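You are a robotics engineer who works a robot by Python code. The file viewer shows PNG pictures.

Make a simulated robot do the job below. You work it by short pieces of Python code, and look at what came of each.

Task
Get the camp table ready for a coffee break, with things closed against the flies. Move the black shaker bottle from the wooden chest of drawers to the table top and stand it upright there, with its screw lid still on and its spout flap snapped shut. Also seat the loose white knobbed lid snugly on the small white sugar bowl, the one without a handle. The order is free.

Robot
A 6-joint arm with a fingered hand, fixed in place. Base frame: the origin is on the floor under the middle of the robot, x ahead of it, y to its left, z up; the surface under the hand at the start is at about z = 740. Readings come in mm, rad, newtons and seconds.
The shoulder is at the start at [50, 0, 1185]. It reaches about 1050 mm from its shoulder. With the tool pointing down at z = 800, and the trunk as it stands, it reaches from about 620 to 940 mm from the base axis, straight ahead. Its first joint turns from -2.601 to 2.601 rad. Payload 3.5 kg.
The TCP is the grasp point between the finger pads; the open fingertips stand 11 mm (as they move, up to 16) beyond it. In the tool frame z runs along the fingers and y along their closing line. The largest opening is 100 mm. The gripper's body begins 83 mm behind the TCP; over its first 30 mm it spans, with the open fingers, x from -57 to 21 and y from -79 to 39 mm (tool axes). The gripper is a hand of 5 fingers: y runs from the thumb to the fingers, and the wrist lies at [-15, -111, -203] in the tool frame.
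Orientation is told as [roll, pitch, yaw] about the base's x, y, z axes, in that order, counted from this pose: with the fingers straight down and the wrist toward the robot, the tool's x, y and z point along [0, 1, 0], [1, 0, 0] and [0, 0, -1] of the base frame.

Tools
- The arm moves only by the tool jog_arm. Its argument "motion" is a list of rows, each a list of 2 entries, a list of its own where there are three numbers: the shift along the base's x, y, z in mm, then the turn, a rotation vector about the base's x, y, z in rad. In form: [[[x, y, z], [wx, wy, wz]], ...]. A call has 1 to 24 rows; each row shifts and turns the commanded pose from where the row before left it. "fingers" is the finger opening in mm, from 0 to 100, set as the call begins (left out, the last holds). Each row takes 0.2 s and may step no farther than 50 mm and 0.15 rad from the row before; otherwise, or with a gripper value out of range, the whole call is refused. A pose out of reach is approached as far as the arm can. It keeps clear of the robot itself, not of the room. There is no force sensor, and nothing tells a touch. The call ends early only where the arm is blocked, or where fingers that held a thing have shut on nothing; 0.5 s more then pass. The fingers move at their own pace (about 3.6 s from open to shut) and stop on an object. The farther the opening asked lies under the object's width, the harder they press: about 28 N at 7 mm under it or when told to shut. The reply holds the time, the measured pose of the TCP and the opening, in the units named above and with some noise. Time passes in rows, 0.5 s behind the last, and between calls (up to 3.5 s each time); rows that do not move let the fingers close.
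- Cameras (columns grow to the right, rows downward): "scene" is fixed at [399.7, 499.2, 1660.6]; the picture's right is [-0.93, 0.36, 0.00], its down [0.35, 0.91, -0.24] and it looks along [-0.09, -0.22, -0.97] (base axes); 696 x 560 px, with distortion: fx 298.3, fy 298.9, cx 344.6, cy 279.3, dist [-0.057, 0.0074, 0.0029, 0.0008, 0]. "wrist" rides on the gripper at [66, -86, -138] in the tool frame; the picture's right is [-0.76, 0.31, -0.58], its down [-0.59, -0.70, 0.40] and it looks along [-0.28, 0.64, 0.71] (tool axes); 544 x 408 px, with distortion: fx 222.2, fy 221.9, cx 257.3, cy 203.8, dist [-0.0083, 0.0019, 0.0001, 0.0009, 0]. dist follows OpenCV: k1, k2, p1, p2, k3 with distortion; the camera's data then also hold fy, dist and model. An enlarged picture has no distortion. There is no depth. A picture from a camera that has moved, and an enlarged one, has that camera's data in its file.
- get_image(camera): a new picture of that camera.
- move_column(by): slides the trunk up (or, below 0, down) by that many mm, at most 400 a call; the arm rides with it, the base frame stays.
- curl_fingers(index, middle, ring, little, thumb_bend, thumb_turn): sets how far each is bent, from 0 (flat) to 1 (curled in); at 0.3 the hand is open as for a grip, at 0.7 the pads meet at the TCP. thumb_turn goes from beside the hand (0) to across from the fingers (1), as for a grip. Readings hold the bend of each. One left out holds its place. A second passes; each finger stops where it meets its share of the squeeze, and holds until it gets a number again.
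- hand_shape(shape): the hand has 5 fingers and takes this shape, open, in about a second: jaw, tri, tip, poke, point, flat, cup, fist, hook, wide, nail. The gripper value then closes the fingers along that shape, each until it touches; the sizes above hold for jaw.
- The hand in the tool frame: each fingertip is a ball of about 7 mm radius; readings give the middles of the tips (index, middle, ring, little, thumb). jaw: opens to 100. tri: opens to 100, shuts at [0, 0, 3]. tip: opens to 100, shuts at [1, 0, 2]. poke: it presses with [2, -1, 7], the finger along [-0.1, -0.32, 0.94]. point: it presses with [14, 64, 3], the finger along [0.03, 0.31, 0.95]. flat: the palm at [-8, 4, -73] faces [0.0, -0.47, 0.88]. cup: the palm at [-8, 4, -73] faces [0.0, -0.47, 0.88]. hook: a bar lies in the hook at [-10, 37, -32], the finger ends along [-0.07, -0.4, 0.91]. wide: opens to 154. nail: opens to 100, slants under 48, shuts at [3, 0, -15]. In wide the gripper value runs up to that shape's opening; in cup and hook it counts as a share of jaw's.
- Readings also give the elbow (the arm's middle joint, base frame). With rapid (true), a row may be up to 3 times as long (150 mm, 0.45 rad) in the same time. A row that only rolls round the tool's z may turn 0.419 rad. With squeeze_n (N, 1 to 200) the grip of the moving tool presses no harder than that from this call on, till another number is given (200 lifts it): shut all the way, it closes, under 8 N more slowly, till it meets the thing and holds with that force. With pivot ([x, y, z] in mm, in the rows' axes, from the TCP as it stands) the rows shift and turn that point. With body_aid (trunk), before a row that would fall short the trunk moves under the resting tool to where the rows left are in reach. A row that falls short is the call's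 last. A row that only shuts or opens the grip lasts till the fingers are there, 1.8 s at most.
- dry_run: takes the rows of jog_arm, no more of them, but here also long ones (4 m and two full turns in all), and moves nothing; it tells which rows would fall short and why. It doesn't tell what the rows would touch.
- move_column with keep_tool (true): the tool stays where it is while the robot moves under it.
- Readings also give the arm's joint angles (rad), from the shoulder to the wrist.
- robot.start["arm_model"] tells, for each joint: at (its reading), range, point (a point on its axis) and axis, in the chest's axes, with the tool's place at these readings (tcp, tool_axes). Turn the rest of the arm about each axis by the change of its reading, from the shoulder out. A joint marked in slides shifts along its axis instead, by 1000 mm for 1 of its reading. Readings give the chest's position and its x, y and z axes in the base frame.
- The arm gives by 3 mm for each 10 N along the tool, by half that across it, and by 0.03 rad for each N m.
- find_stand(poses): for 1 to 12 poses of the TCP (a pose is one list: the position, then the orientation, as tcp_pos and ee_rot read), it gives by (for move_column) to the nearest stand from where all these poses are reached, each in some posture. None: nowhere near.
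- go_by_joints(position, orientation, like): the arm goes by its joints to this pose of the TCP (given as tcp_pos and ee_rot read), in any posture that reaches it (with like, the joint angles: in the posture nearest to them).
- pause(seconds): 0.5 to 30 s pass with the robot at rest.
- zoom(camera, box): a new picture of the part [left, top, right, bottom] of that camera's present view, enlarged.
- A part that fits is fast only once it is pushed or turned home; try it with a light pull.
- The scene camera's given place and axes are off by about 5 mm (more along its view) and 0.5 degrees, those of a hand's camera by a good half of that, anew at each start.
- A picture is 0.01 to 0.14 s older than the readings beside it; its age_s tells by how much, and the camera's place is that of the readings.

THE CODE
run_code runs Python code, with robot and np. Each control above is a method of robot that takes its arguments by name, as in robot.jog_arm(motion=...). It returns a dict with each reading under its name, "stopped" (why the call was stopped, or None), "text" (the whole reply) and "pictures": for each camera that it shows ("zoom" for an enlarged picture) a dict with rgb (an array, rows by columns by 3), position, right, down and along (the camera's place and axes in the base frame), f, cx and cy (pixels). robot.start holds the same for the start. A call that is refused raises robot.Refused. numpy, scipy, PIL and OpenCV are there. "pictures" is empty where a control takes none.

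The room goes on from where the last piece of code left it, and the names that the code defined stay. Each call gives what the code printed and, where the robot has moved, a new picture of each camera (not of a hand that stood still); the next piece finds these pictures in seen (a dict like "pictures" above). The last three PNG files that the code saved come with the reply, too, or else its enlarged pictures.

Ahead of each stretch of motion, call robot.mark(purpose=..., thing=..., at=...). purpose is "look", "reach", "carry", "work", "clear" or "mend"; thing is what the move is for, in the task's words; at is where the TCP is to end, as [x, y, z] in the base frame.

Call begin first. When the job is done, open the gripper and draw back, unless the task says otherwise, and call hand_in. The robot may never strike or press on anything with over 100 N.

Request:
begin()

```text
The code runs in /workdir/runs/start0.
time: 0.0
tcp_pos: [599.8, 153.7, 1247.8]
ee_rot: [-0.003, 0.0, -0.003]
opening: 99.8
shape: jaw
bend: [0.3, 0.3, 0.3, 0.3, 0.3, 0.98]
fingertips: [[5.9, 55.5, -0.4], [-10.7, 57.0, 4.3], [-28.2, 57.9, -0.2], [-42.8, 52.5, -20.8], [0.1, -58.6, 3.6]]
joint angles: [-0.304, 2.098, 0.0, 0.051, -0.182, -1.475, 0.262]
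elbow: [406.7, 108.3, 1403.3]
trunk travel left (down, up): [-680.0, 30.0]
chest position: [0.3, 1.7, 1185.3]
chest axes: [[1.0, -0.0002, -0.0005], [0.0002, 1.0, -0.001], [0.0005, 0.001, 1.0]]
at 0 s; pictures: scene, wrist
```

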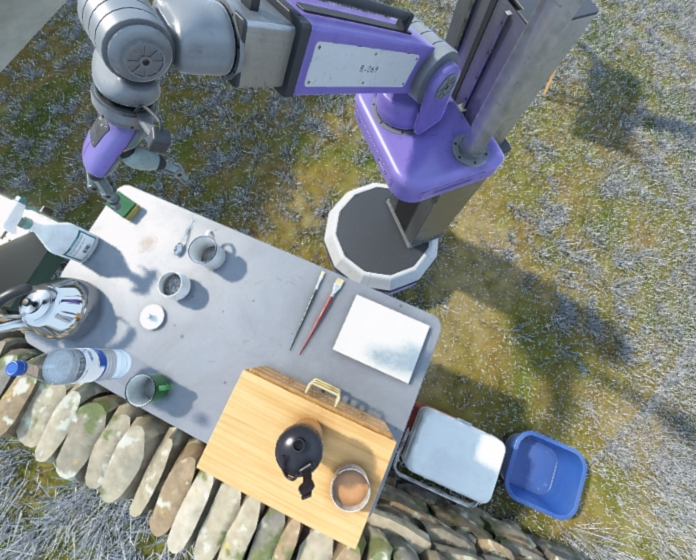

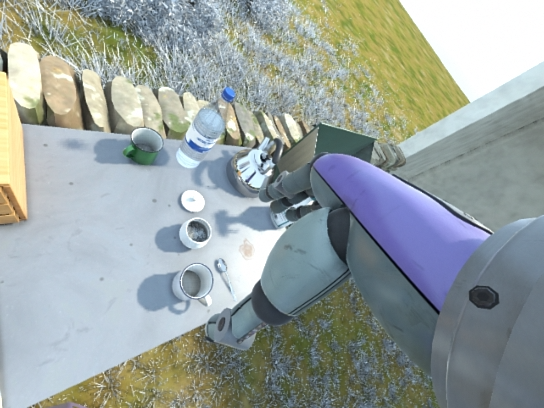

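```python
print(robot.start.keys())
print(robot.start['arm_model'])
for k,v in robot.start['pictures'].items():
    print(k,{a:(b if a!='rgb' else b.shape) for a,b in v.items()})
z1=robot.zoom(camera='scene',box=[245,400,385,520])
z2=robot.zoom(camera='scene',box=[120,220,250,340])
z3=robot.zoom(camera='wrist',box=[150,175,250,260])
for z in (z1,z2,z3):
    print(z['text']); print({a:(b if a!='rgb' else b.shape) for a,b in z['pictures']['zoom'].items()})
```

```text
dict_keys(['stopped', 'text', 'time', 'tcp_pos', 'ee_rot', 'opening', 'shape', 'bend', 'fingertips', 'joint angles', 'elbow', 'trunk travel left (down, up)', 'chest position', 'chest axes', 'pictures', 'arm_model'])
{'at': [-0.30281, 2.09719, 0.0, 0.05149, -0.18134, -1.47533, 0.26215], 'range': [[-2.56563, 2.56563], [0.66323, 2.40855], [0.0, 0.0], [0.0, 0.33161], [-2.86234, 2.86234], [-2.00713, 2.00713], [-3.00197, 3.00197]], 'point': [[49.5, -1.1, -129.7], [49.4, -1.2, 0.3], [346.4, 91.4, 181.5], [405.4, 109.8, 217.4], [405.4, 109.8, 217.4], [487.9, 135.6, 267.7], [527.0, 135.6, 215.8]], 'axis': [[0.0005, 0.001, -1.0], [0.2982, -0.9545, -0.0008], [0.0, 0.0, 0.0], [0.825, 0.2574, 0.5031], [0.825, 0.2574, 0.5031], [0.2068, -0.966, 0.1551], [0.6022, 0.0008, -0.7983]], 'slides': [False, False, False, True, False, False, False], 'tcp': [599.2, 150.8, 64.9], 'tool_axes': [[0.0002, 1.0, 0.0011], [1.0, -0.0002, 0.0005], [0.0005, 0.0011, -1.0]]}
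scene {'position': array([ 399.7,  499.2, 1660.6]), 'right': array([-0.9323,  0.3617,  0.    ]), 'down': array([ 0.3513,  0.9056, -0.2376]), 'along': array([-0.0859, -0.2215, -0.9714]), 'f': 298.3, 'cx': 344.6, 'cy': 279.3, 'fy': 298.9, 'dist': array([-0.057 ,  0.0074,  0.0029,  0.0008,  0.    ]), 'model': 'radial', 'age_s': 0.044, 'rgb': (560, 696, 3)}
wrist {'position': array([ 515.5,  219.6, 1386. ]), 'right': array([ 0.3082, -0.7563,  0.5771]), 'down': array([-0.7026, -0.59  , -0.398 ]), 'along': array([ 0.6415, -0.2827, -0.7131]), 'f': 222.2, 'cx': 257.3, 'cy': 203.8, 'fy': 221.9, 'dist': array([-0.0083,  0.0019,  0.0001,  0.0009,  0.    ]), 'model': 'radial', 'age_s': 0.043, 'rgb': (408, 544, 3)}
4.41 times; it has an f, cx and cy of its own
{'position': array([ 399.7,  499.2, 1660.6]), 'right': array([-0.9323,  0.3617,  0.    ]), 'down': array([ 0.3513,  0.9056, -0.2376]), 'along': array([-0.0859, -0.2215, -0.9714]), 'f': 1314.3, 'cx': 484.8, 'cy': -534.4, 'age_s': 0.044, 'rgb': (562, 696, 3)}
4.53 times; it has an f, cx and cy of its own
{'position': array([ 399.7,  499.2, 1660.6]), 'right': array([-0.9323,  0.3617,  0.    ]), 'down': array([ 0.3513,  0.9056, -0.2376]), 'along': array([-0.0859, -0.2215, -0.9714]), 'f': 1349.9, 'cx': 1091.2, 'cy': 280.6, 'age_s': 0.044, 'rgb': (562, 696, 3)}
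4.80 times; it has an f, cx and cy of its own
{'position': array([ 515.5,  219.6, 1386. ]), 'right': array([ 0.3082, -0.7563,  0.5771]), 'down': array([-0.7026, -0.59  , -0.398 ]), 'along': array([ 0.6415, -0.2827, -0.7131]), 'f': 1065.8, 'cx': 547.7, 'cy': 138.6, 'age_s': 0.043, 'rgb': (410, 544, 3)}
at 0 s; pictures: 002_zoom.png, 003_zoom.png, 004_zoom.png
```

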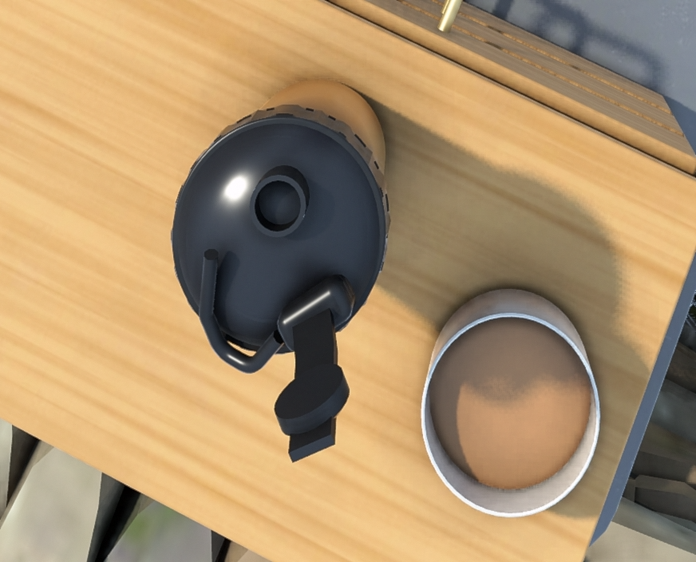

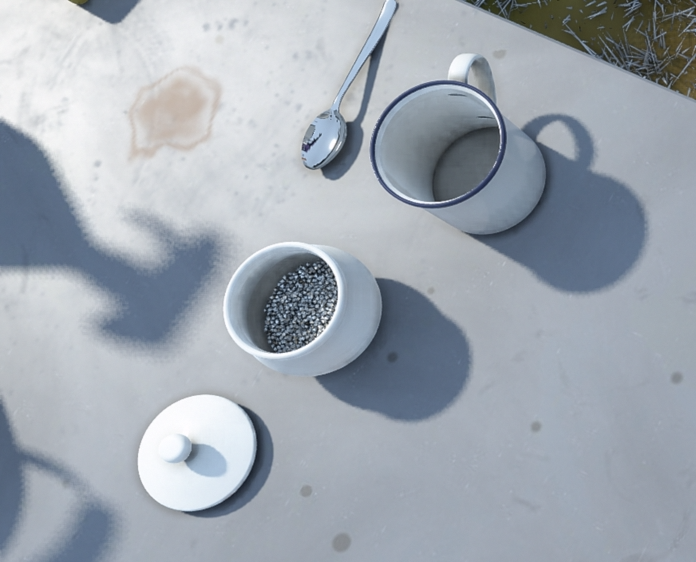

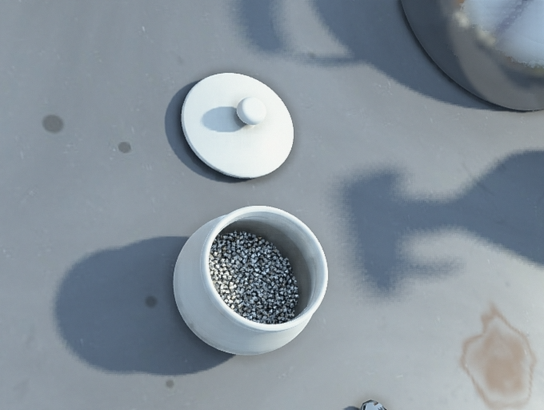

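```python
import cv2
from PIL import Image
from scipy.spatial.transform import Rotation as Rot
np.set_printoptions(precision=3,suppress=True,linewidth=160)
def ray(c,u,v):
    fy=c.get('fy',c['f'])
    if 'dist' in c and c['dist'] is not None:
        K=np.array([[c['f'],0,c['cx']],[0,fy,c['cy']],[0,0,1]])
        x,y=cv2.undistortPoints(np.array([[[u,v]]],float),K,np.array(c['dist'],float))[0,0]
    else: x,y=(u-c['cx'])/c['f'],(v-c['cy'])/fy
    d=x*np.array(c['right'])+y*np.array(c['down'])+np.array(c['along'])
    return np.array(c['position'],float),d/np.linalg.norm(d)
def onz(c,u,v,z):
    p,d=ray(c,u,v); return p+d*(z-p[2])/d[2]
def tri(*obs):
    A=np.zeros((3,3));b=np.zeros(3);R=[]
    for c,u,v in obs:
        p,d=ray(c,u,v);M=np.eye(3)-np.outer(d,d);A+=M;b+=M@p;R.append((p,M))
    X=np.linalg.solve(A,b)
    return X,[round(float(np.linalg.norm(M@(X-p))),2) for p,M in R]
def proj(c,X):
    X=np.atleast_2d(X)-np.array(c['position'])
    x=X@np.array(c['right']);y=X@np.array(c['down']);z=X@np.array(c['along'])
    x=x/z;y=y/z
    if 'dist' in c:
        k1,k2,p1,p2,k3=c['dist'];r2=x*x+y*y;f=1+k1*r2+k2*r2*r2+k3*r2**3
        x,y=x*f+2*p1*x*y+p2*(r2+2*x*x),y*f+p1*(r2+2*y*y)+2*p2*x*y
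    return np.c_[c['cx']+c['f']*x,c['cy']+c.get('fy',c['f'])*y]
Z1,Z2,Z3=[z['pictures']['zoom'] for z in (z1,z2,z3)]
S0=robot.start['pictures']['scene'];W0=robot.start['pictures']['wrist']
print('knob',tri((Z2,173,448),(Z3,252,110)))
print('bowl rim',tri((Z2,284,300),(Z3,265,268)))
print('spots',tri((Z2,341,543),(Z3,52,123)),tri((Z2,306,491),(Z3,125,147)),tri((Z2,392,357),(Z3,151,301)),tri((Z2,431,291),(Z3,170,383)))
print('lid',tri((Z2,197,453),(Z3,237,126)))
za=robot.zoom(camera='wrist',box=[0,60,150,260])
zb=robot.zoom(camera='scene',box=[180,330,450,560])
zc=robot.zoom(camera='scene',box=[0,170,300,430])
```

```text
knob (array([934.936, 178.027, 756.062]), [0.34, 0.34])
bowl rim (array([826.099, 119.013, 787.913]), [0.27, 0.27])
spots (array([860.45 , 272.317, 723.951]), [0.05, 0.05]) (array([875.919, 228.496, 722.03 ]), [0.43, 0.43]) (array([797.142, 158.433, 722.174]), [0.2, 0.2]) (array([760.674, 120.425, 718.862]), [0.25, 0.25])
lid (array([935.392, 178.138, 729.217]), [0.31, 0.31])
at 0 s; pictures: 005_zoom.png, 006_zoom.png, 007_zoom.png
```

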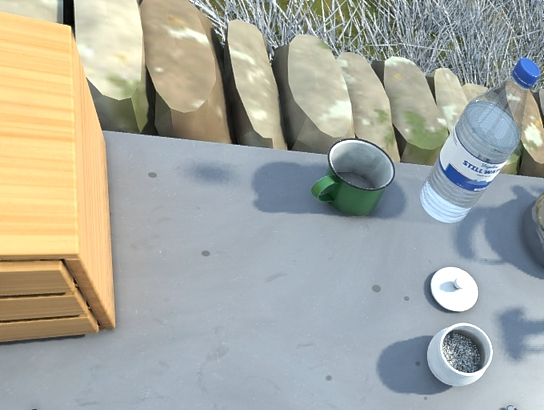

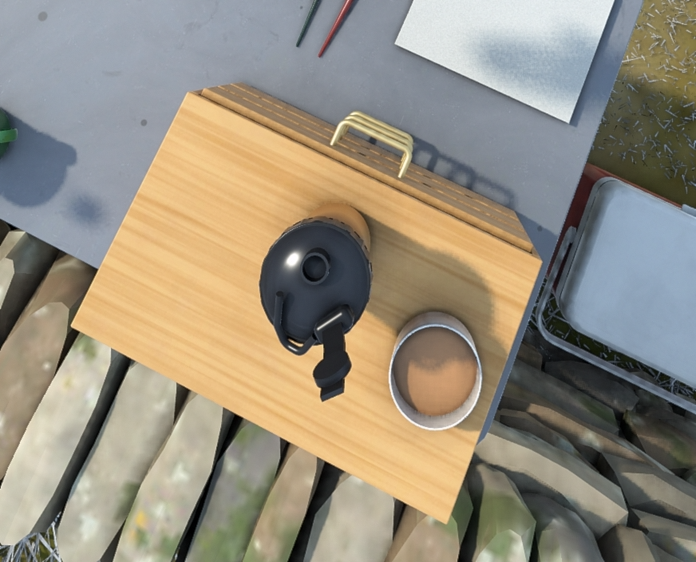

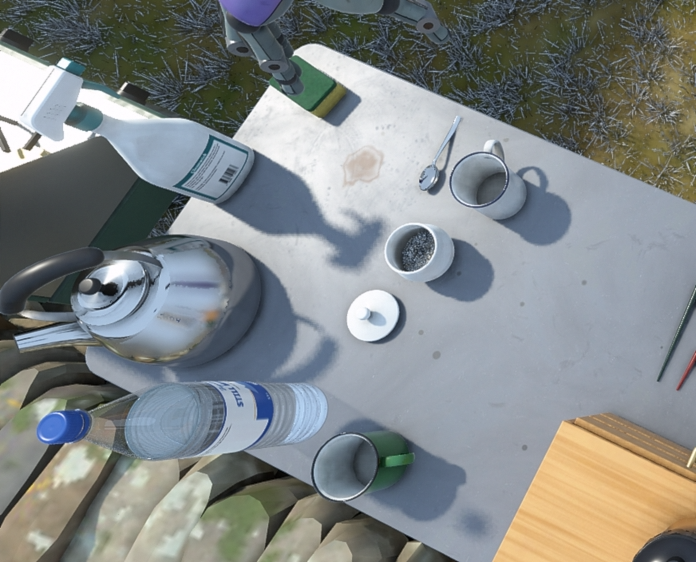

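```python
ZA,ZB,ZC=[z['pictures']['zoom'] for z in (za,zb,zc)]
print('chest top corner front',tri((ZB,188,93),(ZA,77,258)))
print('chest top corner rear',tri((ZB,72,326),(ZA,71,26)))
print('chest bottom corner',tri((ZB,239,83),(ZA,115,327)))
print('spots',tri((ZB,144,122),(ZA,152,175)),tri((ZB,42,17),(ZA,205,253)))
zt=725
for n,(u,v) in dict(tableFL=(123,184),tableFR=(442,320),tableBL=(37,343),table_back=(205,440),mugbase=(214,256),greenmug=(158,388),water=(118,363),kettle=(70,308),spray=(88,247),sponge=(127,207),brush1=(322,273),brush1b=(291,349),brush2=(341,280),brush2b=(300,354),paper1=(356,294),paper2=(332,348),paper3=(409,383),paper4=(430,326),chestbot=(269,364),spoon=(179,249)).items():
    print(n,onz(S0,u,v,zt))
for zc_ in (900,920,940):
    print(zc_,[onz(ZB,u,v,zc_) for u,v in [(188,93),(72,326),(446,523),(541,259)]])
    print('shaker base',onz(Z1,325,138,zc_),onz(Z1,325,80,zc_),onz(Z1,385,138,zc_),'cup',onz(Z1,511,365,zc_))
```

```text
chest top corner front (array([647.401, 448.935, 894.182]), [2.57, 2.57])
chest top corner rear (array([819.481, 620.685, 898.565]), [0.3, 0.3])
chest bottom corner (array([645.267, 450.325, 716.509]), [3.85, 3.85])
spots (array([710.387, 459.909, 919.144]), [16.86, 16.86]) (array([ 674.171,  348.312, 1044.491]), [26.43, 26.43])
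tableFL [ 943.719 -344.448  725.   ]
tableFR [ 79.088 518.72  725.   ]
tableBL [1328.186  118.383  725.   ]
table_back [871.467 586.604 725.   ]
mugbase [694.012  53.322 725.   ]
greenmug [969.487 395.837 725.   ]
water [1075.088  278.243  725.   ]
kettle [1200.214   44.988  725.   ]
spray [1106.491 -146.905  725.   ]
sponge [ 945.101 -244.457  725.   ]
brush1 [377.786 239.702 725.   ]
brush1b [549.547 430.866 725.   ]
brush2 [328.636 283.824 725.   ]
brush2b [528.645 454.838 725.   ]
paper1 [300.484 343.922 725.   ]
paper2 [431.093 473.269 725.   ]
paper3 [252.474 652.779 725.   ]
paper4 [122.401 521.809 725.   ]
chestbot [626.811 448.937 725.   ]
spoon [800.586 -15.685 725.   ]
900 [array([648.188, 449.557, 900.   ]), array([818.354, 620.463, 900.   ]), array([533.566, 906.163, 900.   ]), array([361.46 , 733.164, 900.   ])]
shaker base [543.879 636.872 900.   ] [534.383 610.125 900.   ] [514.26  648.363 900.   ] cup [490.863 771.132 900.   ]
920 [array([641.654, 450.863, 920.   ]), array([807.345, 617.274, 920.   ]), array([530.046, 895.462, 920.   ]), array([362.466, 727.012, 920.   ])]
shaker base [540.088 633.252 920.   ] [530.841 607.208 920.   ] [511.248 644.441 920.   ] cup [488.465 763.982 920.   ]
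940 [array([635.12 , 452.168, 940.   ]), array([796.337, 614.086, 940.   ]), array([526.526, 884.761, 940.   ]), array([363.471, 720.86 , 940.   ])]
shaker base [536.297 629.632 940.   ] [527.3   604.291 940.   ] [508.236 640.519 940.   ] cup [486.068 756.831 940.   ]
at 0 s; pictures: none, as the robot has not moved
```

```python
z4=robot.zoom(camera='scene',box=[255,412,355,505]);Z4=z4['pictures']['zoom']
z5=robot.zoom(camera='wrist',box=[160,180,230,255]);Z5=z5['pictures']['zoom']
z6=robot.zoom(camera='wrist',box=[180,130,420,360]);Z6=z6['pictures']['zoom']
print(z4['text'],z5['text'])
```

```text
5.69 times; it has an f, cx and cy of its own 5.44 times; it has an f, cx and cy of its own
at 0 s; pictures: 008_zoom.png, 009_zoom.png, 010_zoom.png
```

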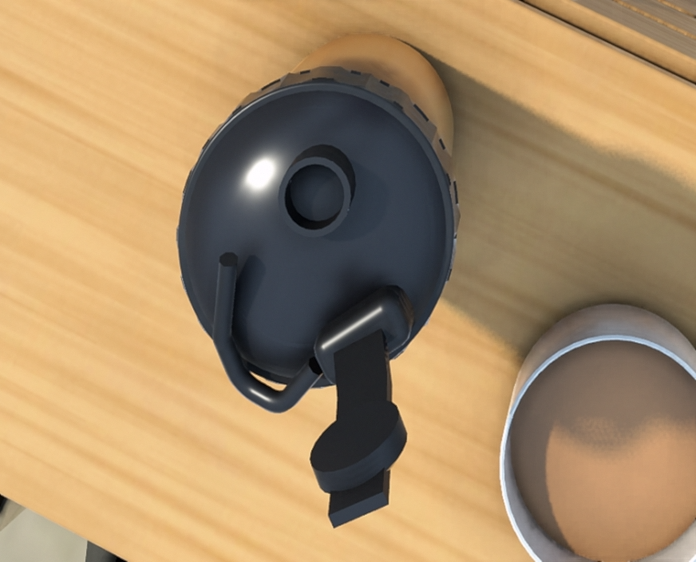

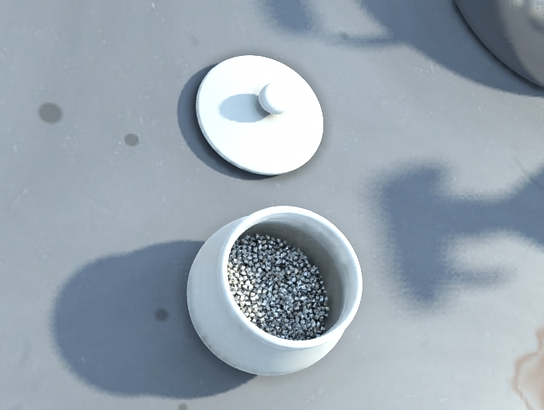

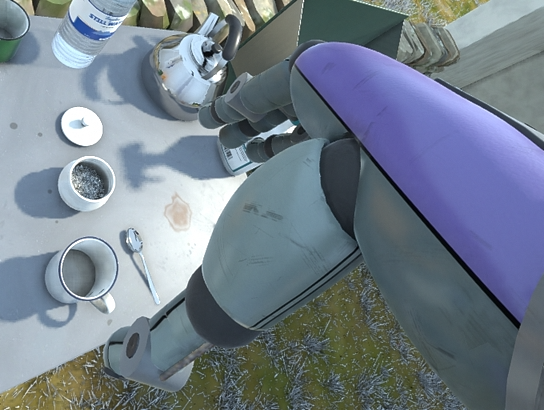

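```python
R0=np.array([[0,1,0],[1,0,0],[0,0,-1]],float).T  # columns: tool x,y,z in base
def Rtool(rpy): return Rot.from_euler('xyz',rpy).as_matrix()@R0
def rpy_of(R): return Rot.from_matrix(R@R0.T).as_euler('xyz')
def show(r):
    print({k:r[k] for k in ('stopped','time','tcp_pos','ee_rot','opening','shape','bend','fingertips','joint angles','chest position') if k in r})
def rows_to(p0,Ra,p1,Rb,step=40,ang=0.12,n=None,ease=True):
    d=np.array(p1,float)-np.array(p0,float); w=Rot.from_matrix(Rb@Ra.T).as_rotvec()
    k=1.5 if ease else 1
    if n is None: n=max(1,int(np.ceil(k*max(np.linalg.norm(d)/step,np.linalg.norm(w)/ang))))
    t=np.linspace(0,1,n+1); s=3*t**2-2*t**3 if ease else t
    return [[(d*x).tolist(),(w*x).tolist()] for x in np.diff(s)]
print(robot.find_stand(poses=[[935,178,750,0,0,0],[826,119,810,0,0,0],[540,640,1130,0,0,0.9]])['text'])
robot.mark(purpose='reach',thing='white knobbed lid',at=[915,172,880])
r=robot.move_column(by=-140);show(r)
r=robot.hand_shape(shape='tri');show(r)
p=np.array(r['tcp_pos'])
r=robot.jog_arm(motion=rows_to(p,R0,[915,172,880],R0,step=48),fingers=48);show(r)
```

```text
by: None
{'stopped': None, 'time': 2.2, 'tcp_pos': [600.8, 153.0, 1107.9], 'ee_rot': [-0.003, 0.002, -0.003], 'opening': 99.8, 'shape': 'jaw', 'bend': [0.3, 0.3, 0.3, 0.3, 0.3, 0.98], 'fingertips': [[5.9, 55.5, -0.4], [-10.7, 57.0, 4.3], [-28.2, 57.9, -0.2], [-42.8, 52.5, -20.8], [0.1, -58.6, 3.6]], 'joint angles': [-0.302, 2.096, 0.0, 0.051, -0.182, -1.475, 0.262], 'chest position': [0.2, 1.4, 1044.2]}
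{'stopped': None, 'time': 3.1, 'tcp_pos': [600.7, 153.0, 1107.7], 'ee_rot': [-0.003, 0.002, -0.003], 'opening': 99.5, 'shape': 'tri', 'bend': [0.31, 0.3, 0.9, 0.92, 0.29, 0.98], 'fingertips': [[8.0, 54.8, 0.6], [-8.9, 56.5, 4.3], [-24.3, -15.1, -34.9], [-34.9, -14.5, -42.4], [0.1, -58.6, 3.6]], 'joint angles': [-0.302, 2.096, 0.0, 0.051, -0.182, -1.475, 0.262], 'chest position': [0.2, 1.4, 1044.2]}
{'stopped': None, 'time': 6.8, 'tcp_pos': [915.7, 171.4, 880.6], 'ee_rot': [-0.003, 0.002, -0.003], 'opening': 48.5, 'shape': 'tri', 'bend': [0.51, 0.51, 0.94, 0.96, 0.51, 1.0], 'fingertips': [[9.0, 31.1, 4.0], [-9.1, 31.1, 4.7], [-23.2, -16.4, -41.0], [-34.4, -15.8, -48.6], [0.1, -31.6, 3.6]], 'joint angles': [-0.204, 1.623, 0.0, 0.29, -0.147, -0.991, 0.244], 'chest position': [0.3, 0.8, 1046.0]}
at 7 s; pictures: scene, wrist
```

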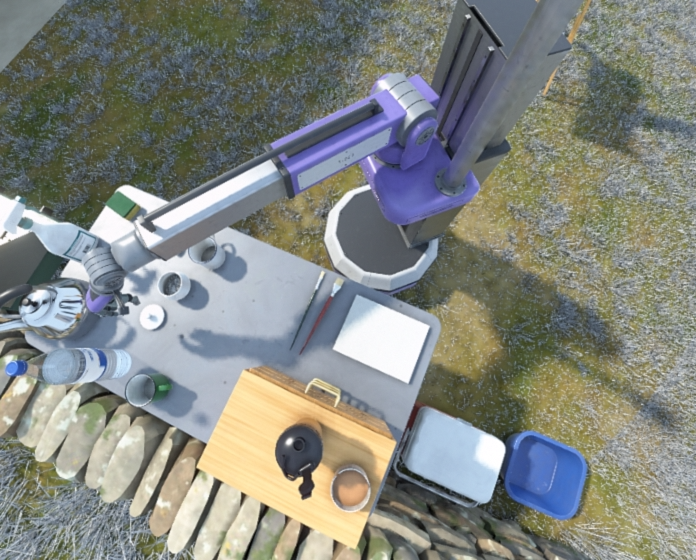

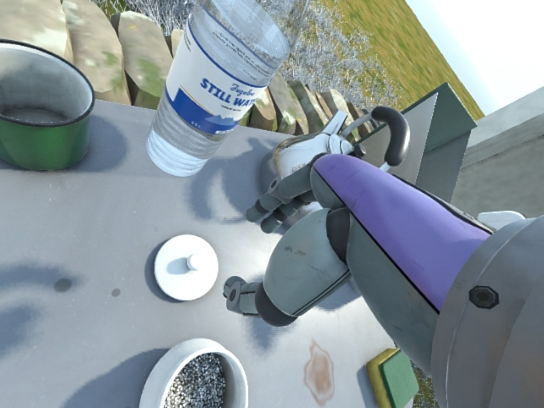

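```python
W1=seen['wrist'];S1=seen['scene']
def zm(cam,box): return robot.zoom(camera=cam,box=box)['pictures']['zoom']
Z7=zm('wrist',[138,230,234,305]);Z8=zm('wrist',[130,318,260,408]);Z9=zm('scene',[80,250,200,345])
print({a:b for a,b in W1.items() if a!='rgb'})
print('spot1',tri((Z5,50,113),(W1,63,285)),tri((Z2,341,543),(W1,63,285)))
print('spot2',tri((Z5,131.5,140),(W1,116,292.5)),tri((Z2,306,491),(W1,116,292.5)))
```

```text
{'position': array([ 830.8,  238.1, 1019.4]), 'right': array([ 0.306, -0.757,  0.578]), 'down': array([-0.704, -0.589, -0.397]), 'along': array([ 0.641, -0.285, -0.713]), 'f': 222.2, 'cx': 257.3, 'cy': 203.8, 'fy': 221.9, 'dist': array([-0.008,  0.002,  0.   ,  0.001,  0.   ]), 'model': 'radial', 'age_s': 0.048}
spot1 (array([853.598, 271.46 , 737.204]), [0.71, 0.71]) (array([854.869, 273.651, 733.256]), [1.31, 1.31])
spot2 (array([867.629, 228.975, 737.188]), [0.63, 0.63]) (array([868.894, 230.671, 733.26 ]), [1.44, 1.44])
at 7 s; pictures: 016_zoom.png, 017_zoom.png, 018_zoom.png
```

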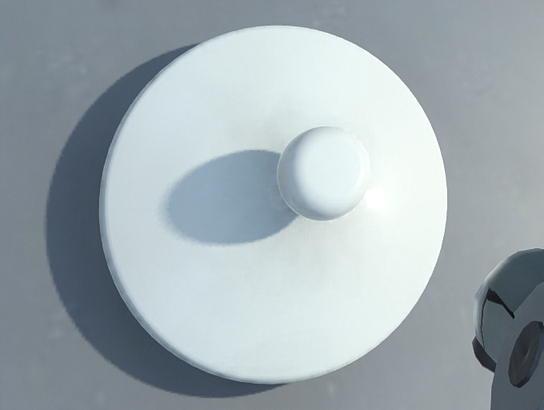

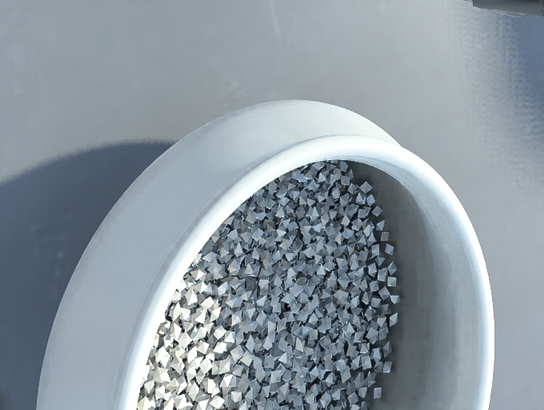

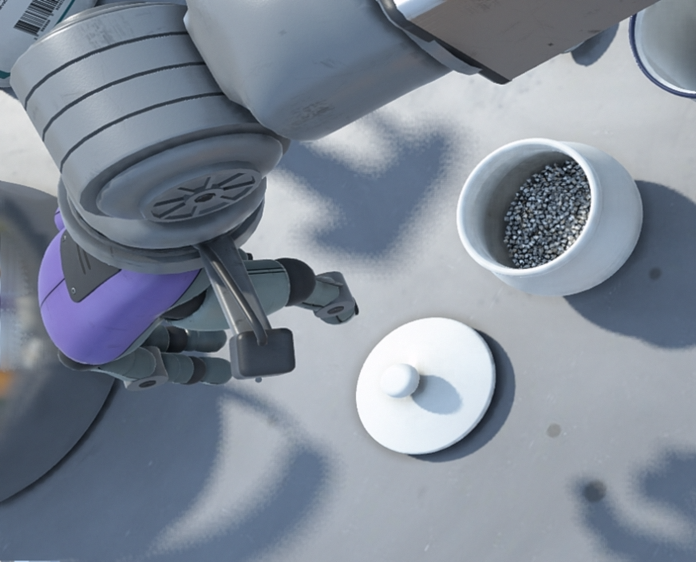

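```python
from scipy.optimize import least_squares
from scipy.ndimage import map_coordinates,gaussian_filter
def circ(c,r,n=90,nrm=None):
    t=np.linspace(0,2*np.pi,n,endpoint=False)
    P=np.c_[r*np.cos(t),r*np.sin(t),0*t]
    if nrm is not None:
        nrm=np.array(nrm)/np.linalg.norm(nrm); ax=np.cross([0,0,1],nrm); s=np.linalg.norm(ax)
        if s>1e-9: P=Rot.from_rotvec(ax/s*np.arcsin(s)).apply(P)
    return P+np.array(c)
def fitc(obs,x0,fixz=None,fixr=None):
    # obs: list of (cam, pts); horizontal circle; residual in px
    def res(x):
        z=x[2] if fixz is None else fixz; r=x[3] if fixr is None else fixr
        out=[]
        for c,pts in obs:
            for u,v in pts:
                P=onz(c,u,v,z); out.append((np.linalg.norm(P[:2]-x[:2])-r))
        return out
    s=least_squares(res,x0); x=s.x.copy()
    if fixz is not None:x[2]=fixz
    if fixr is not None:x[3]=fixr
    return x,float(np.sqrt(np.mean(s.fun**2)))
def refine(c,pts,cen,w=4):
    g=gaussian_filter(c['rgb'].astype(float).mean(2),0.8);out=[]
    for p in pts:
        p=np.array(p,float);n=p-np.array(cen);n/=np.linalg.norm(n);s=np.arange(-w,w+.01,.25)
        v=map_coordinates(g,[p[1]+s*n[1],p[0]+s*n[0]],order=1,mode='nearest');k=np.argmax(abs(np.gradient(v)));out.append(p+s[k]*n)
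    return out
def overlay(c,curves,name,pts=(),k=2):
    im=cv2.resize(np.ascontiguousarray(c['rgb']),None,fx=k,fy=k,interpolation=cv2.INTER_CUBIC)
    cols=[(255,0,0),(0,200,0),(0,0,255),(255,0,255),(255,160,0),(0,220,220)]
    for i,P in enumerate(curves):
        for u,v in proj(c,P):
            if abs(u)<5000 and abs(v)<5000: cv2.circle(im,(int(round((u+.5)*k-.5)),int(round((v+.5)*k-.5))),1,cols[i%6],-1)
    for u,v in pts: cv2.drawMarker(im,(int(round((u+.5)*k-.5)),int(round((v+.5)*k-.5))),(255,255,0),0,8)
    Image.fromarray(im).save(name)
lid7=refine(Z7,[(280,26),(380,62),(430,125),(447,200),(420,290),(350,360),(265,384),(170,350),(115,280),(99,210),(125,115),(190,50)],(273,205))
lid5=refine(Z5,[(252,55),(295,72),(323,120),(312,158),(270,175),(225,160),(196,110),(210,70)],(260,115))
lid9=refine(Z9,[(437,318),(480,335),(496,375),(478,425),(418,454),(375,438),(356,395),(378,345)],(426,386))
print('lid',fitc([(Z7,lid7),(Z5,lid5)],[925,178,748,38]))
print('knob',tri((Z7,323,173),(Z5,274.5,98.5)),tri((Z7,323,173),(Z9,399,380)))
print('knob dia',93/Z7['f']*np.dot(np.array([925,179,770])-Z7['position'],Z7['along']))
rim8=refine(Z8,[(345,135),(400,147),(450,190),(482,255),(494,330),(490,400),(300,143),(250,172),(200,222),(160,285),(130,355),(120,400)],(305,370))
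rim5=refine(Z5,[(283,206),(325,220),(355,255),(362,290),(345,331),(300,348),(258,334),(230,300),(221,265),(240,222)],(291,277))
b,e=fitc([(Z8,rim8),(Z5,rim5)],[820,120,800,36]);print('bowl',b,e)
l,e=fitc([(Z7,lid7),(Z5,lid5)],[925,178,748,38])
overlay(Z8,[circ(b[:3],b[3])],'a.png',rim8);overlay(Z5,[circ(b[:3],b[3]),circ(l[:3],l[3])],'b.png',rim5+lid5);overlay(Z7,[circ(l[:3],l[3])],'c.png',lid7)
```

```text
lid (array([926.246, 179.346, 745.73 ,  39.683]), 0.23406562756969734)
knob (array([926.261, 179.378, 767.569]), [0.24, 0.24]) (array([927.797, 180.138, 764.883]), [1.34, 1.34])
knob dia 19.68201370954357
bowl [820.065 121.14  802.704  38.746] 0.9100541900961946
at 7 s; pictures: a.png, b.png, c.png
```

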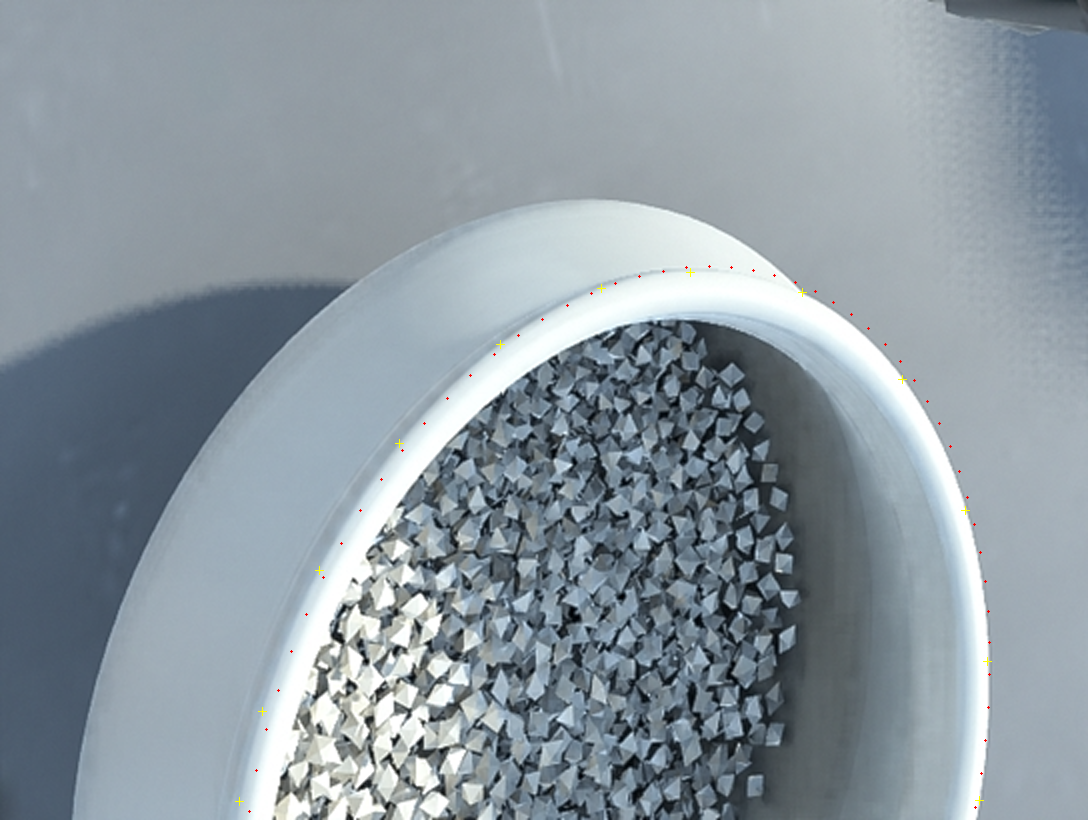

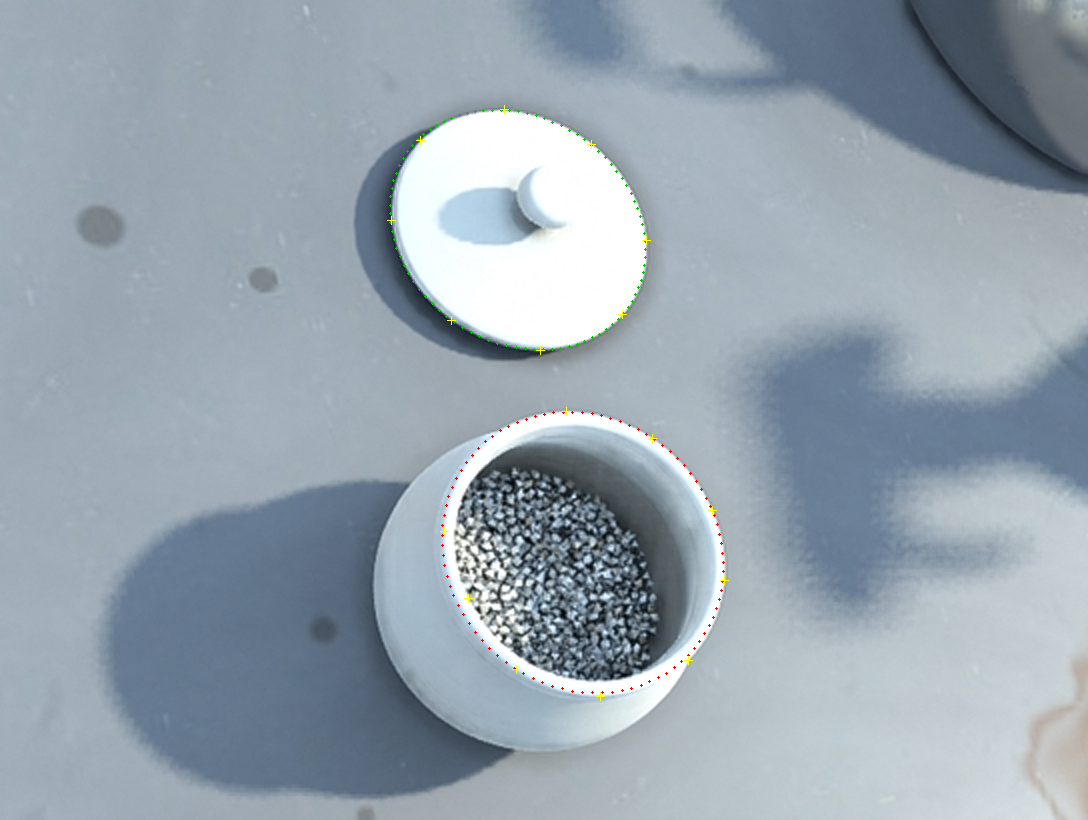

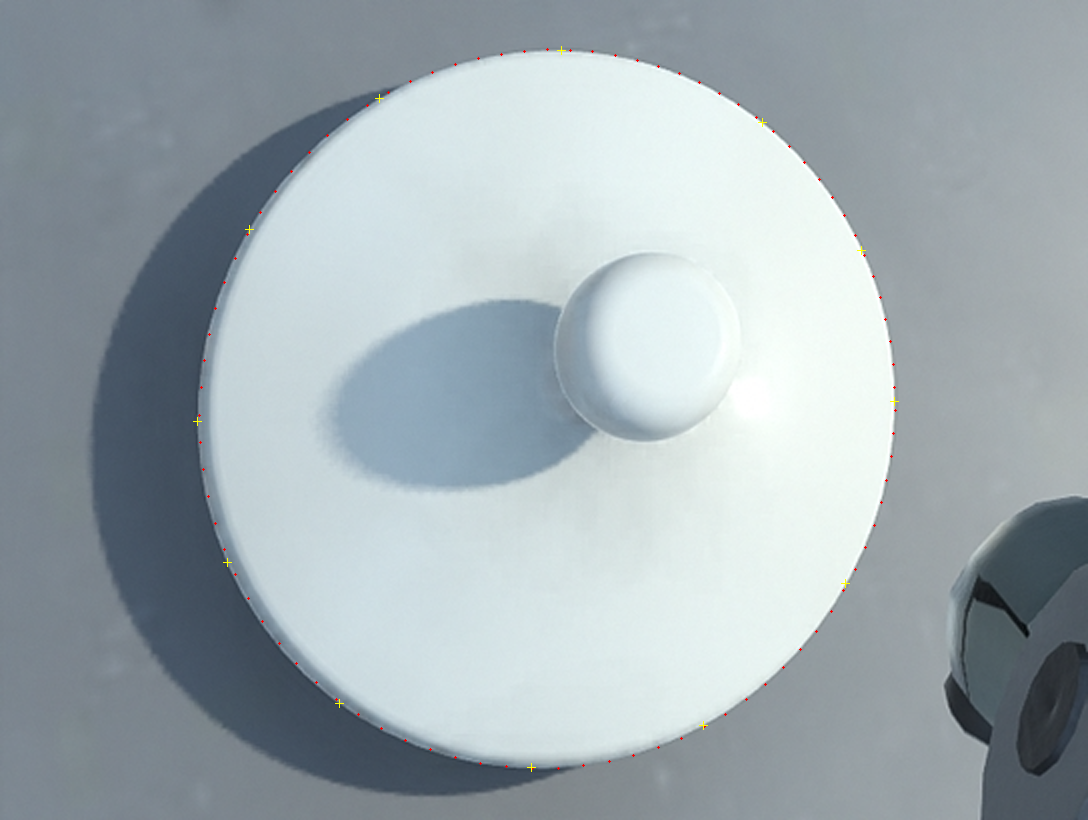

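```python
def ball(c,X,r,n=40):
    d=np.array(X)-c['position'];d/=np.linalg.norm(d);return circ(X,r,n,d)
def tips(r):
    return np.array(r['tcp_pos'])+np.array(r['fingertips'])@Rtool(r['ee_rot']).T
r1=r
Z10=zm('wrist',[200,185,320,320])
T=tips(r);overlay(Z10,[ball(Z10,t,7) for t in T],'a.png')
Z11=zm('scene',[85,265,165,335])
overlay(Z11,[ball(Z11,t,7) for t in T]+[ball(Z11,[926.2,179.3,767.6],9.8)],'b.png')
for i in range(3):
    q=robot.get_image(camera='wrist');print(q.keys(),q['pictures']['wrist']['position'],q['pictures']['wrist']['along'])
```

```text
dict_keys(['stopped', 'text', 'taken', 'pictures']) [ 830.8  238.1 1019.4] [ 0.641 -0.285 -0.713]
dict_keys(['stopped', 'text', 'taken', 'pictures']) [ 830.8  238.1 1019.4] [ 0.641 -0.285 -0.713]
dict_keys(['stopped', 'text', 'taken', 'pictures']) [ 830.8  238.1 1019.4] [ 0.641 -0.285 -0.713]
at 7 s; pictures: a.png, b.png
```

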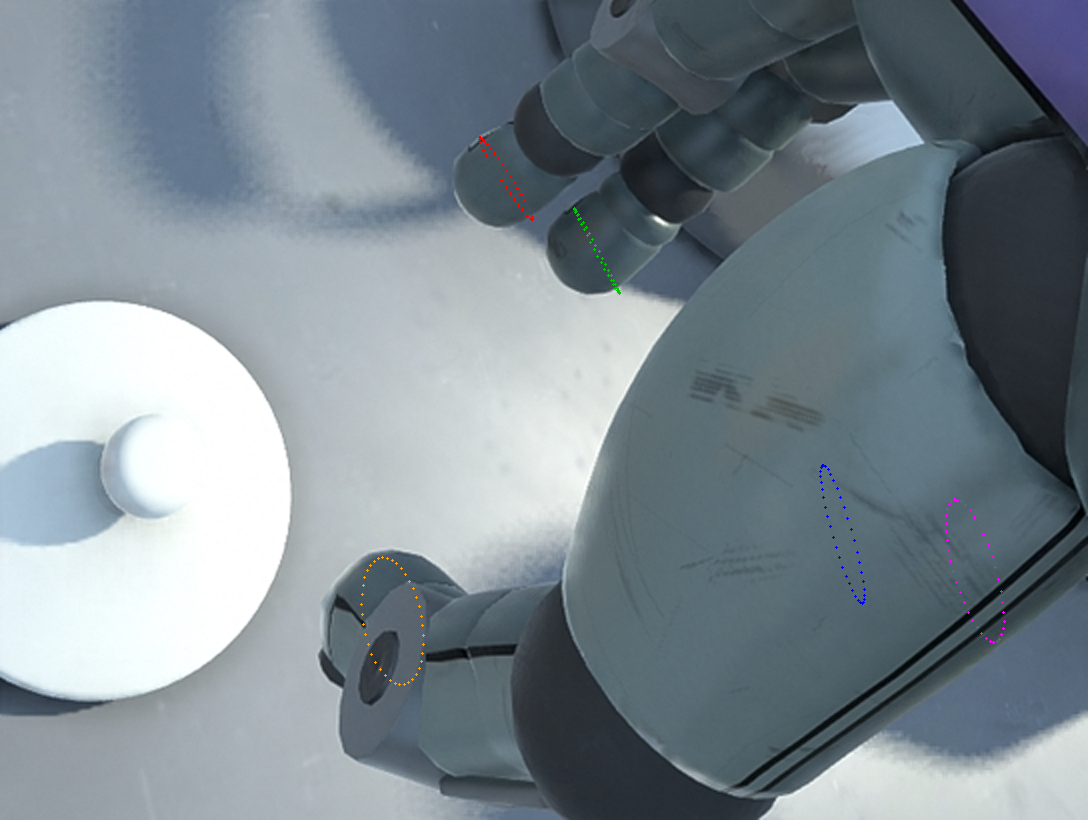

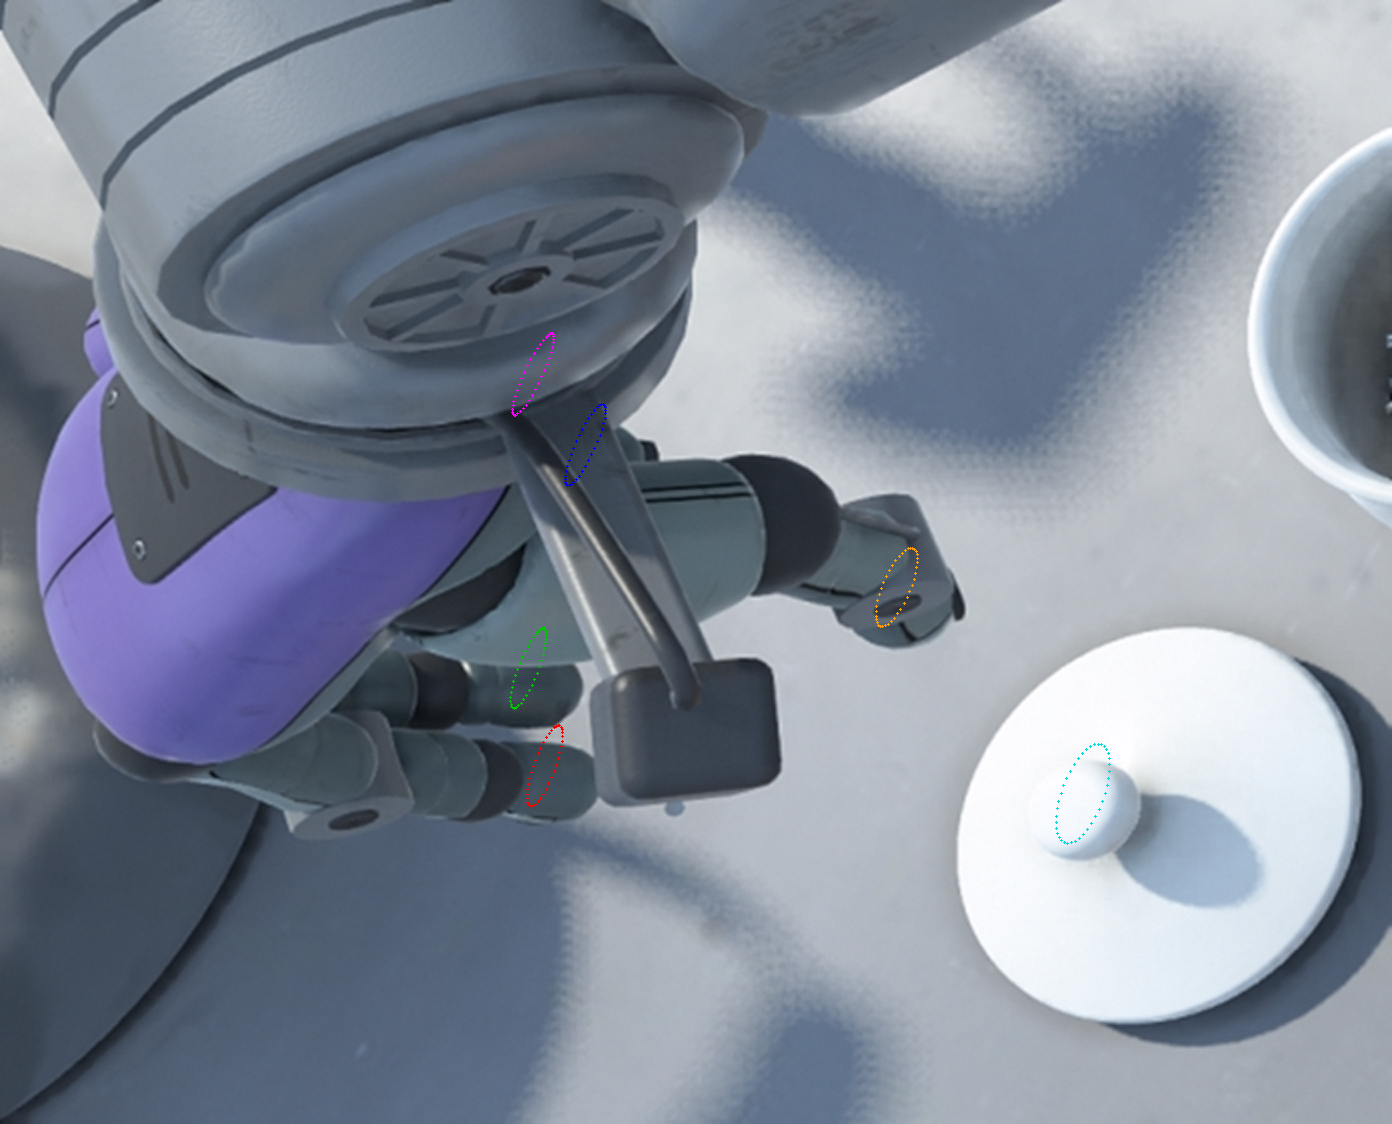

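```python
def circ(c,r,n=90,nrm=None):
    t=np.linspace(0,2*np.pi,n,endpoint=False)
    if nrm is None: a,b=np.array([1.,0,0]),np.array([0,1.,0])
    else:
        nrm=np.array(nrm,float)/np.linalg.norm(nrm); a=np.cross([0,1,0] if abs(nrm[1])<.9 else [1,0,0],nrm);a/=np.linalg.norm(a);b=np.cross(nrm,a)
    return np.array(c)+r*(np.outer(np.cos(t),a)+np.outer(np.sin(t),b))
robot.mark(purpose='reach',thing='white knobbed lid',at=[926.3,179.3,771])
r=robot.jog_arm(motion=rows_to(r['tcp_pos'],R0,[926.3,179.3,771.5],R0,n=7));show(r)
r2=r
Z12=zm('wrist',[185,180,325,320])
T=tips(r);overlay(Z12,[ball(Z12,t,7) for t in T[[0,1,4]]]+[ball(Z12,[926.2,179.3,767.6],9.8),circ(l[:3],l[3])],'a.png')
Z13=zm('scene',[105,270,195,345])
overlay(Z13,[ball(Z13,t,7) for t in T[[0,1,4]]]+[ball(Z13,[926.2,179.3,767.6],9.8),circ(l[:3],l[3])],'b.png')
```

```text
{'stopped': None, 'time': 8.5, 'tcp_pos': [925.4, 179.5, 770.9], 'ee_rot': [-0.003, 0.002, -0.003], 'opening': 48.5, 'shape': 'tri', 'bend': [0.51, 0.51, 0.94, 0.96, 0.51, 1.0], 'fingertips': [[9.0, 31.1, 4.0], [-9.1, 31.1, 4.7], [-23.2, -16.4, -41.0], [-34.4, -15.8, -48.6], [0.1, -31.6, 3.6]], 'joint angles': [-0.211, 1.482, 0.0, 0.304, -0.169, -0.855, 0.281], 'chest position': [0.4, 0.8, 1046.0]}
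at 9 s; pictures: scene, wrist, a.png, b.png
```

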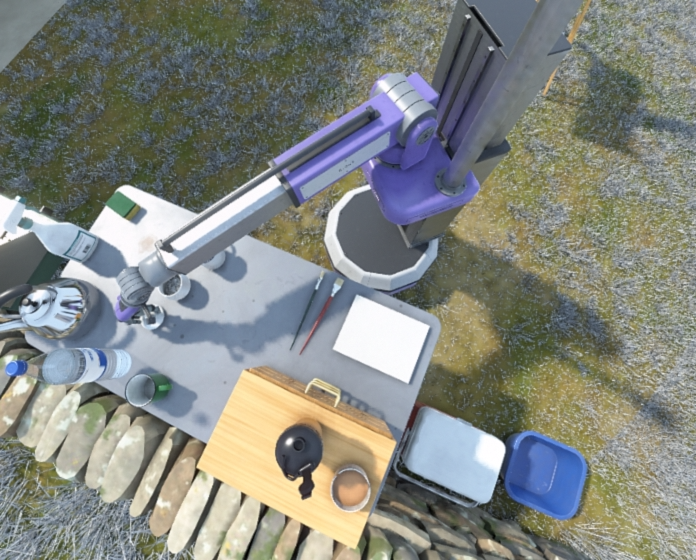

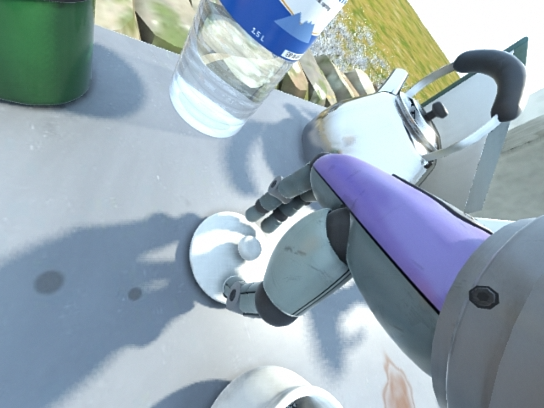

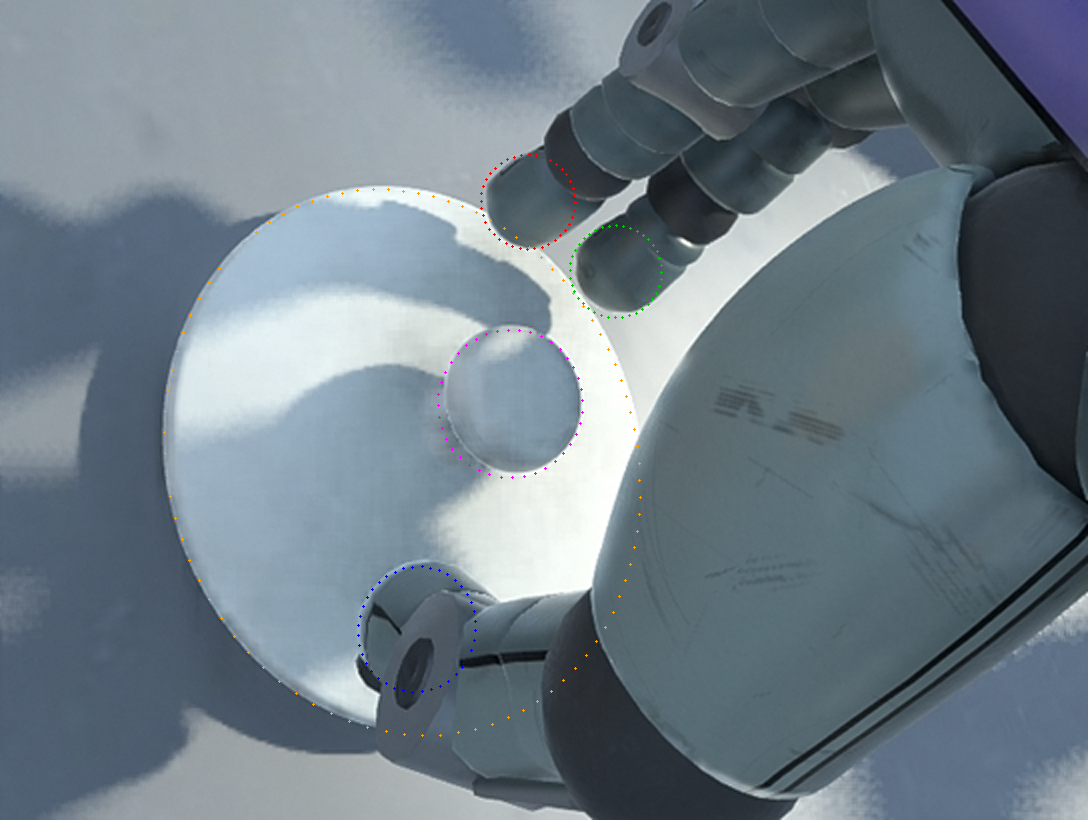

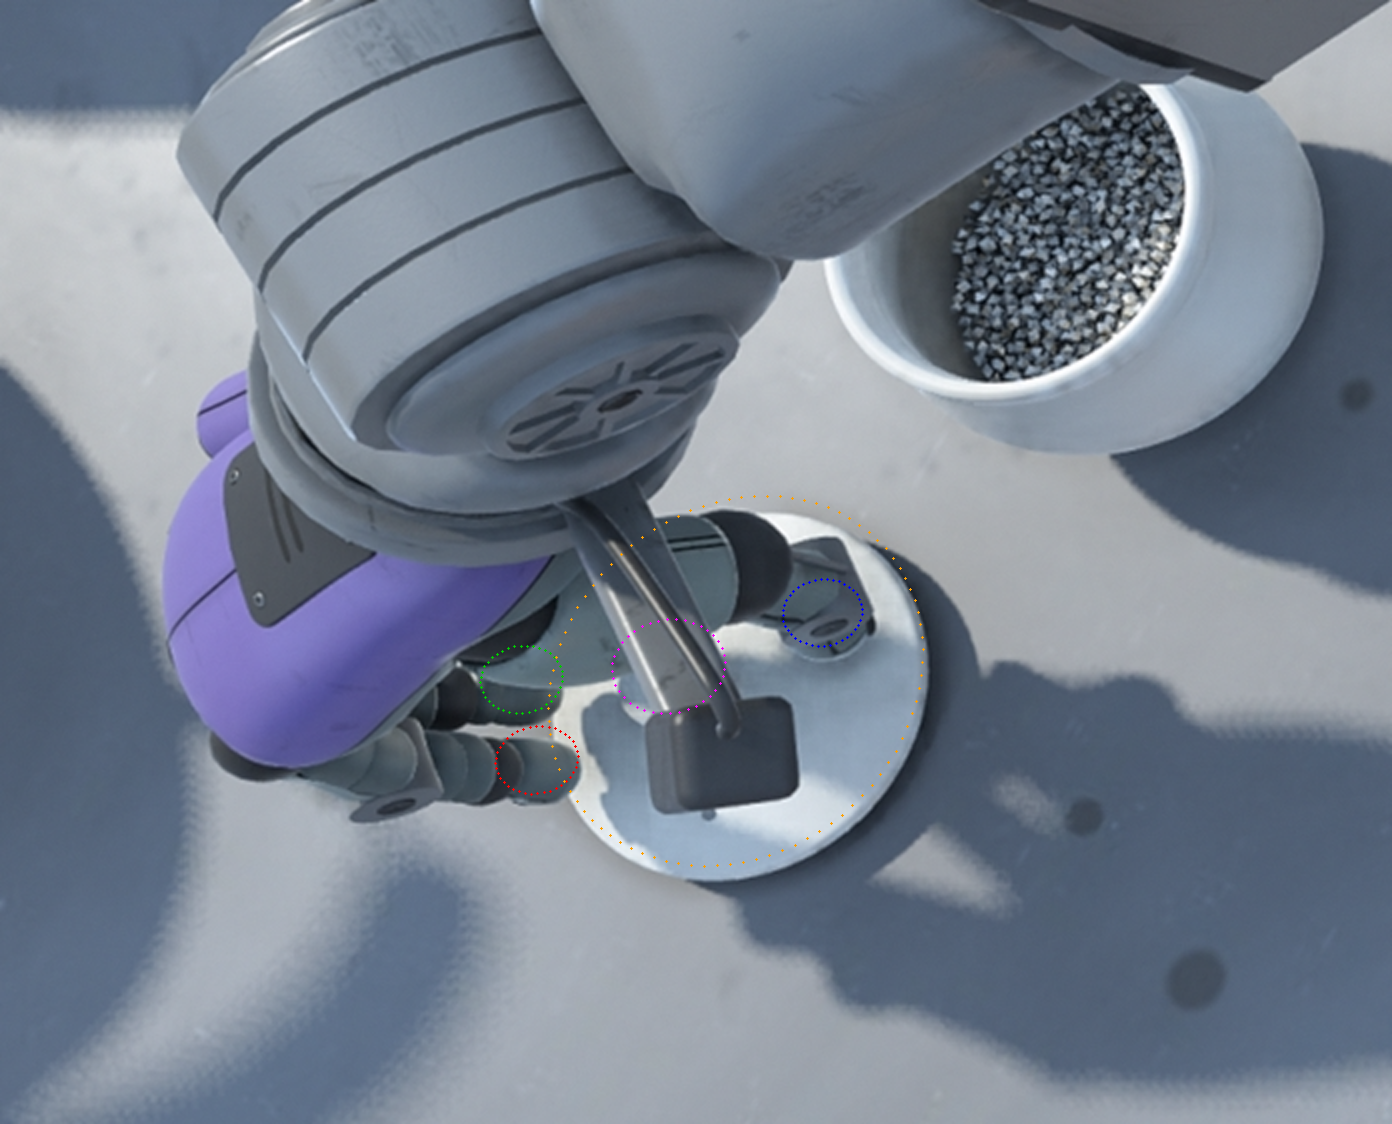

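```python
W2=seen['wrist']
ZERO=[[0,0,0],[0,0,0]]
r=robot.jog_arm(motion=[ZERO],fingers=0,squeeze_n=16);show(r)
r3=r
Z14=zm('wrist',[185,180,325,320])
T=tips(r);overlay(Z14,[ball(Z14,t,7) for t in T[[0,1,4]]]+[ball(Z14,[926.2,179.3,767.6],9.8),circ(l[:3],l[3])],'a.png')
```

```text
{'stopped': None, 'time': 10.8, 'tcp_pos': [925.4, 179.6, 771.2], 'ee_rot': [-0.003, 0.002, -0.003], 'opening': 13.5, 'shape': 'tri', 'bend': [0.65, 0.68, 0.97, 1.0, 0.63, 1.0], 'fingertips': [[9.2, 12.7, 3.7], [-9.5, 10.2, 2.4], [-22.6, -18.2, -46.3], [-32.2, -17.4, -55.4], [-0.1, -16.6, 2.2]], 'joint angles': [-0.211, 1.484, 0.0, 0.304, -0.169, -0.855, 0.281], 'chest position': [0.3, 0.8, 1046.0]}
at 11 s; pictures: scene, wrist, a.png
```

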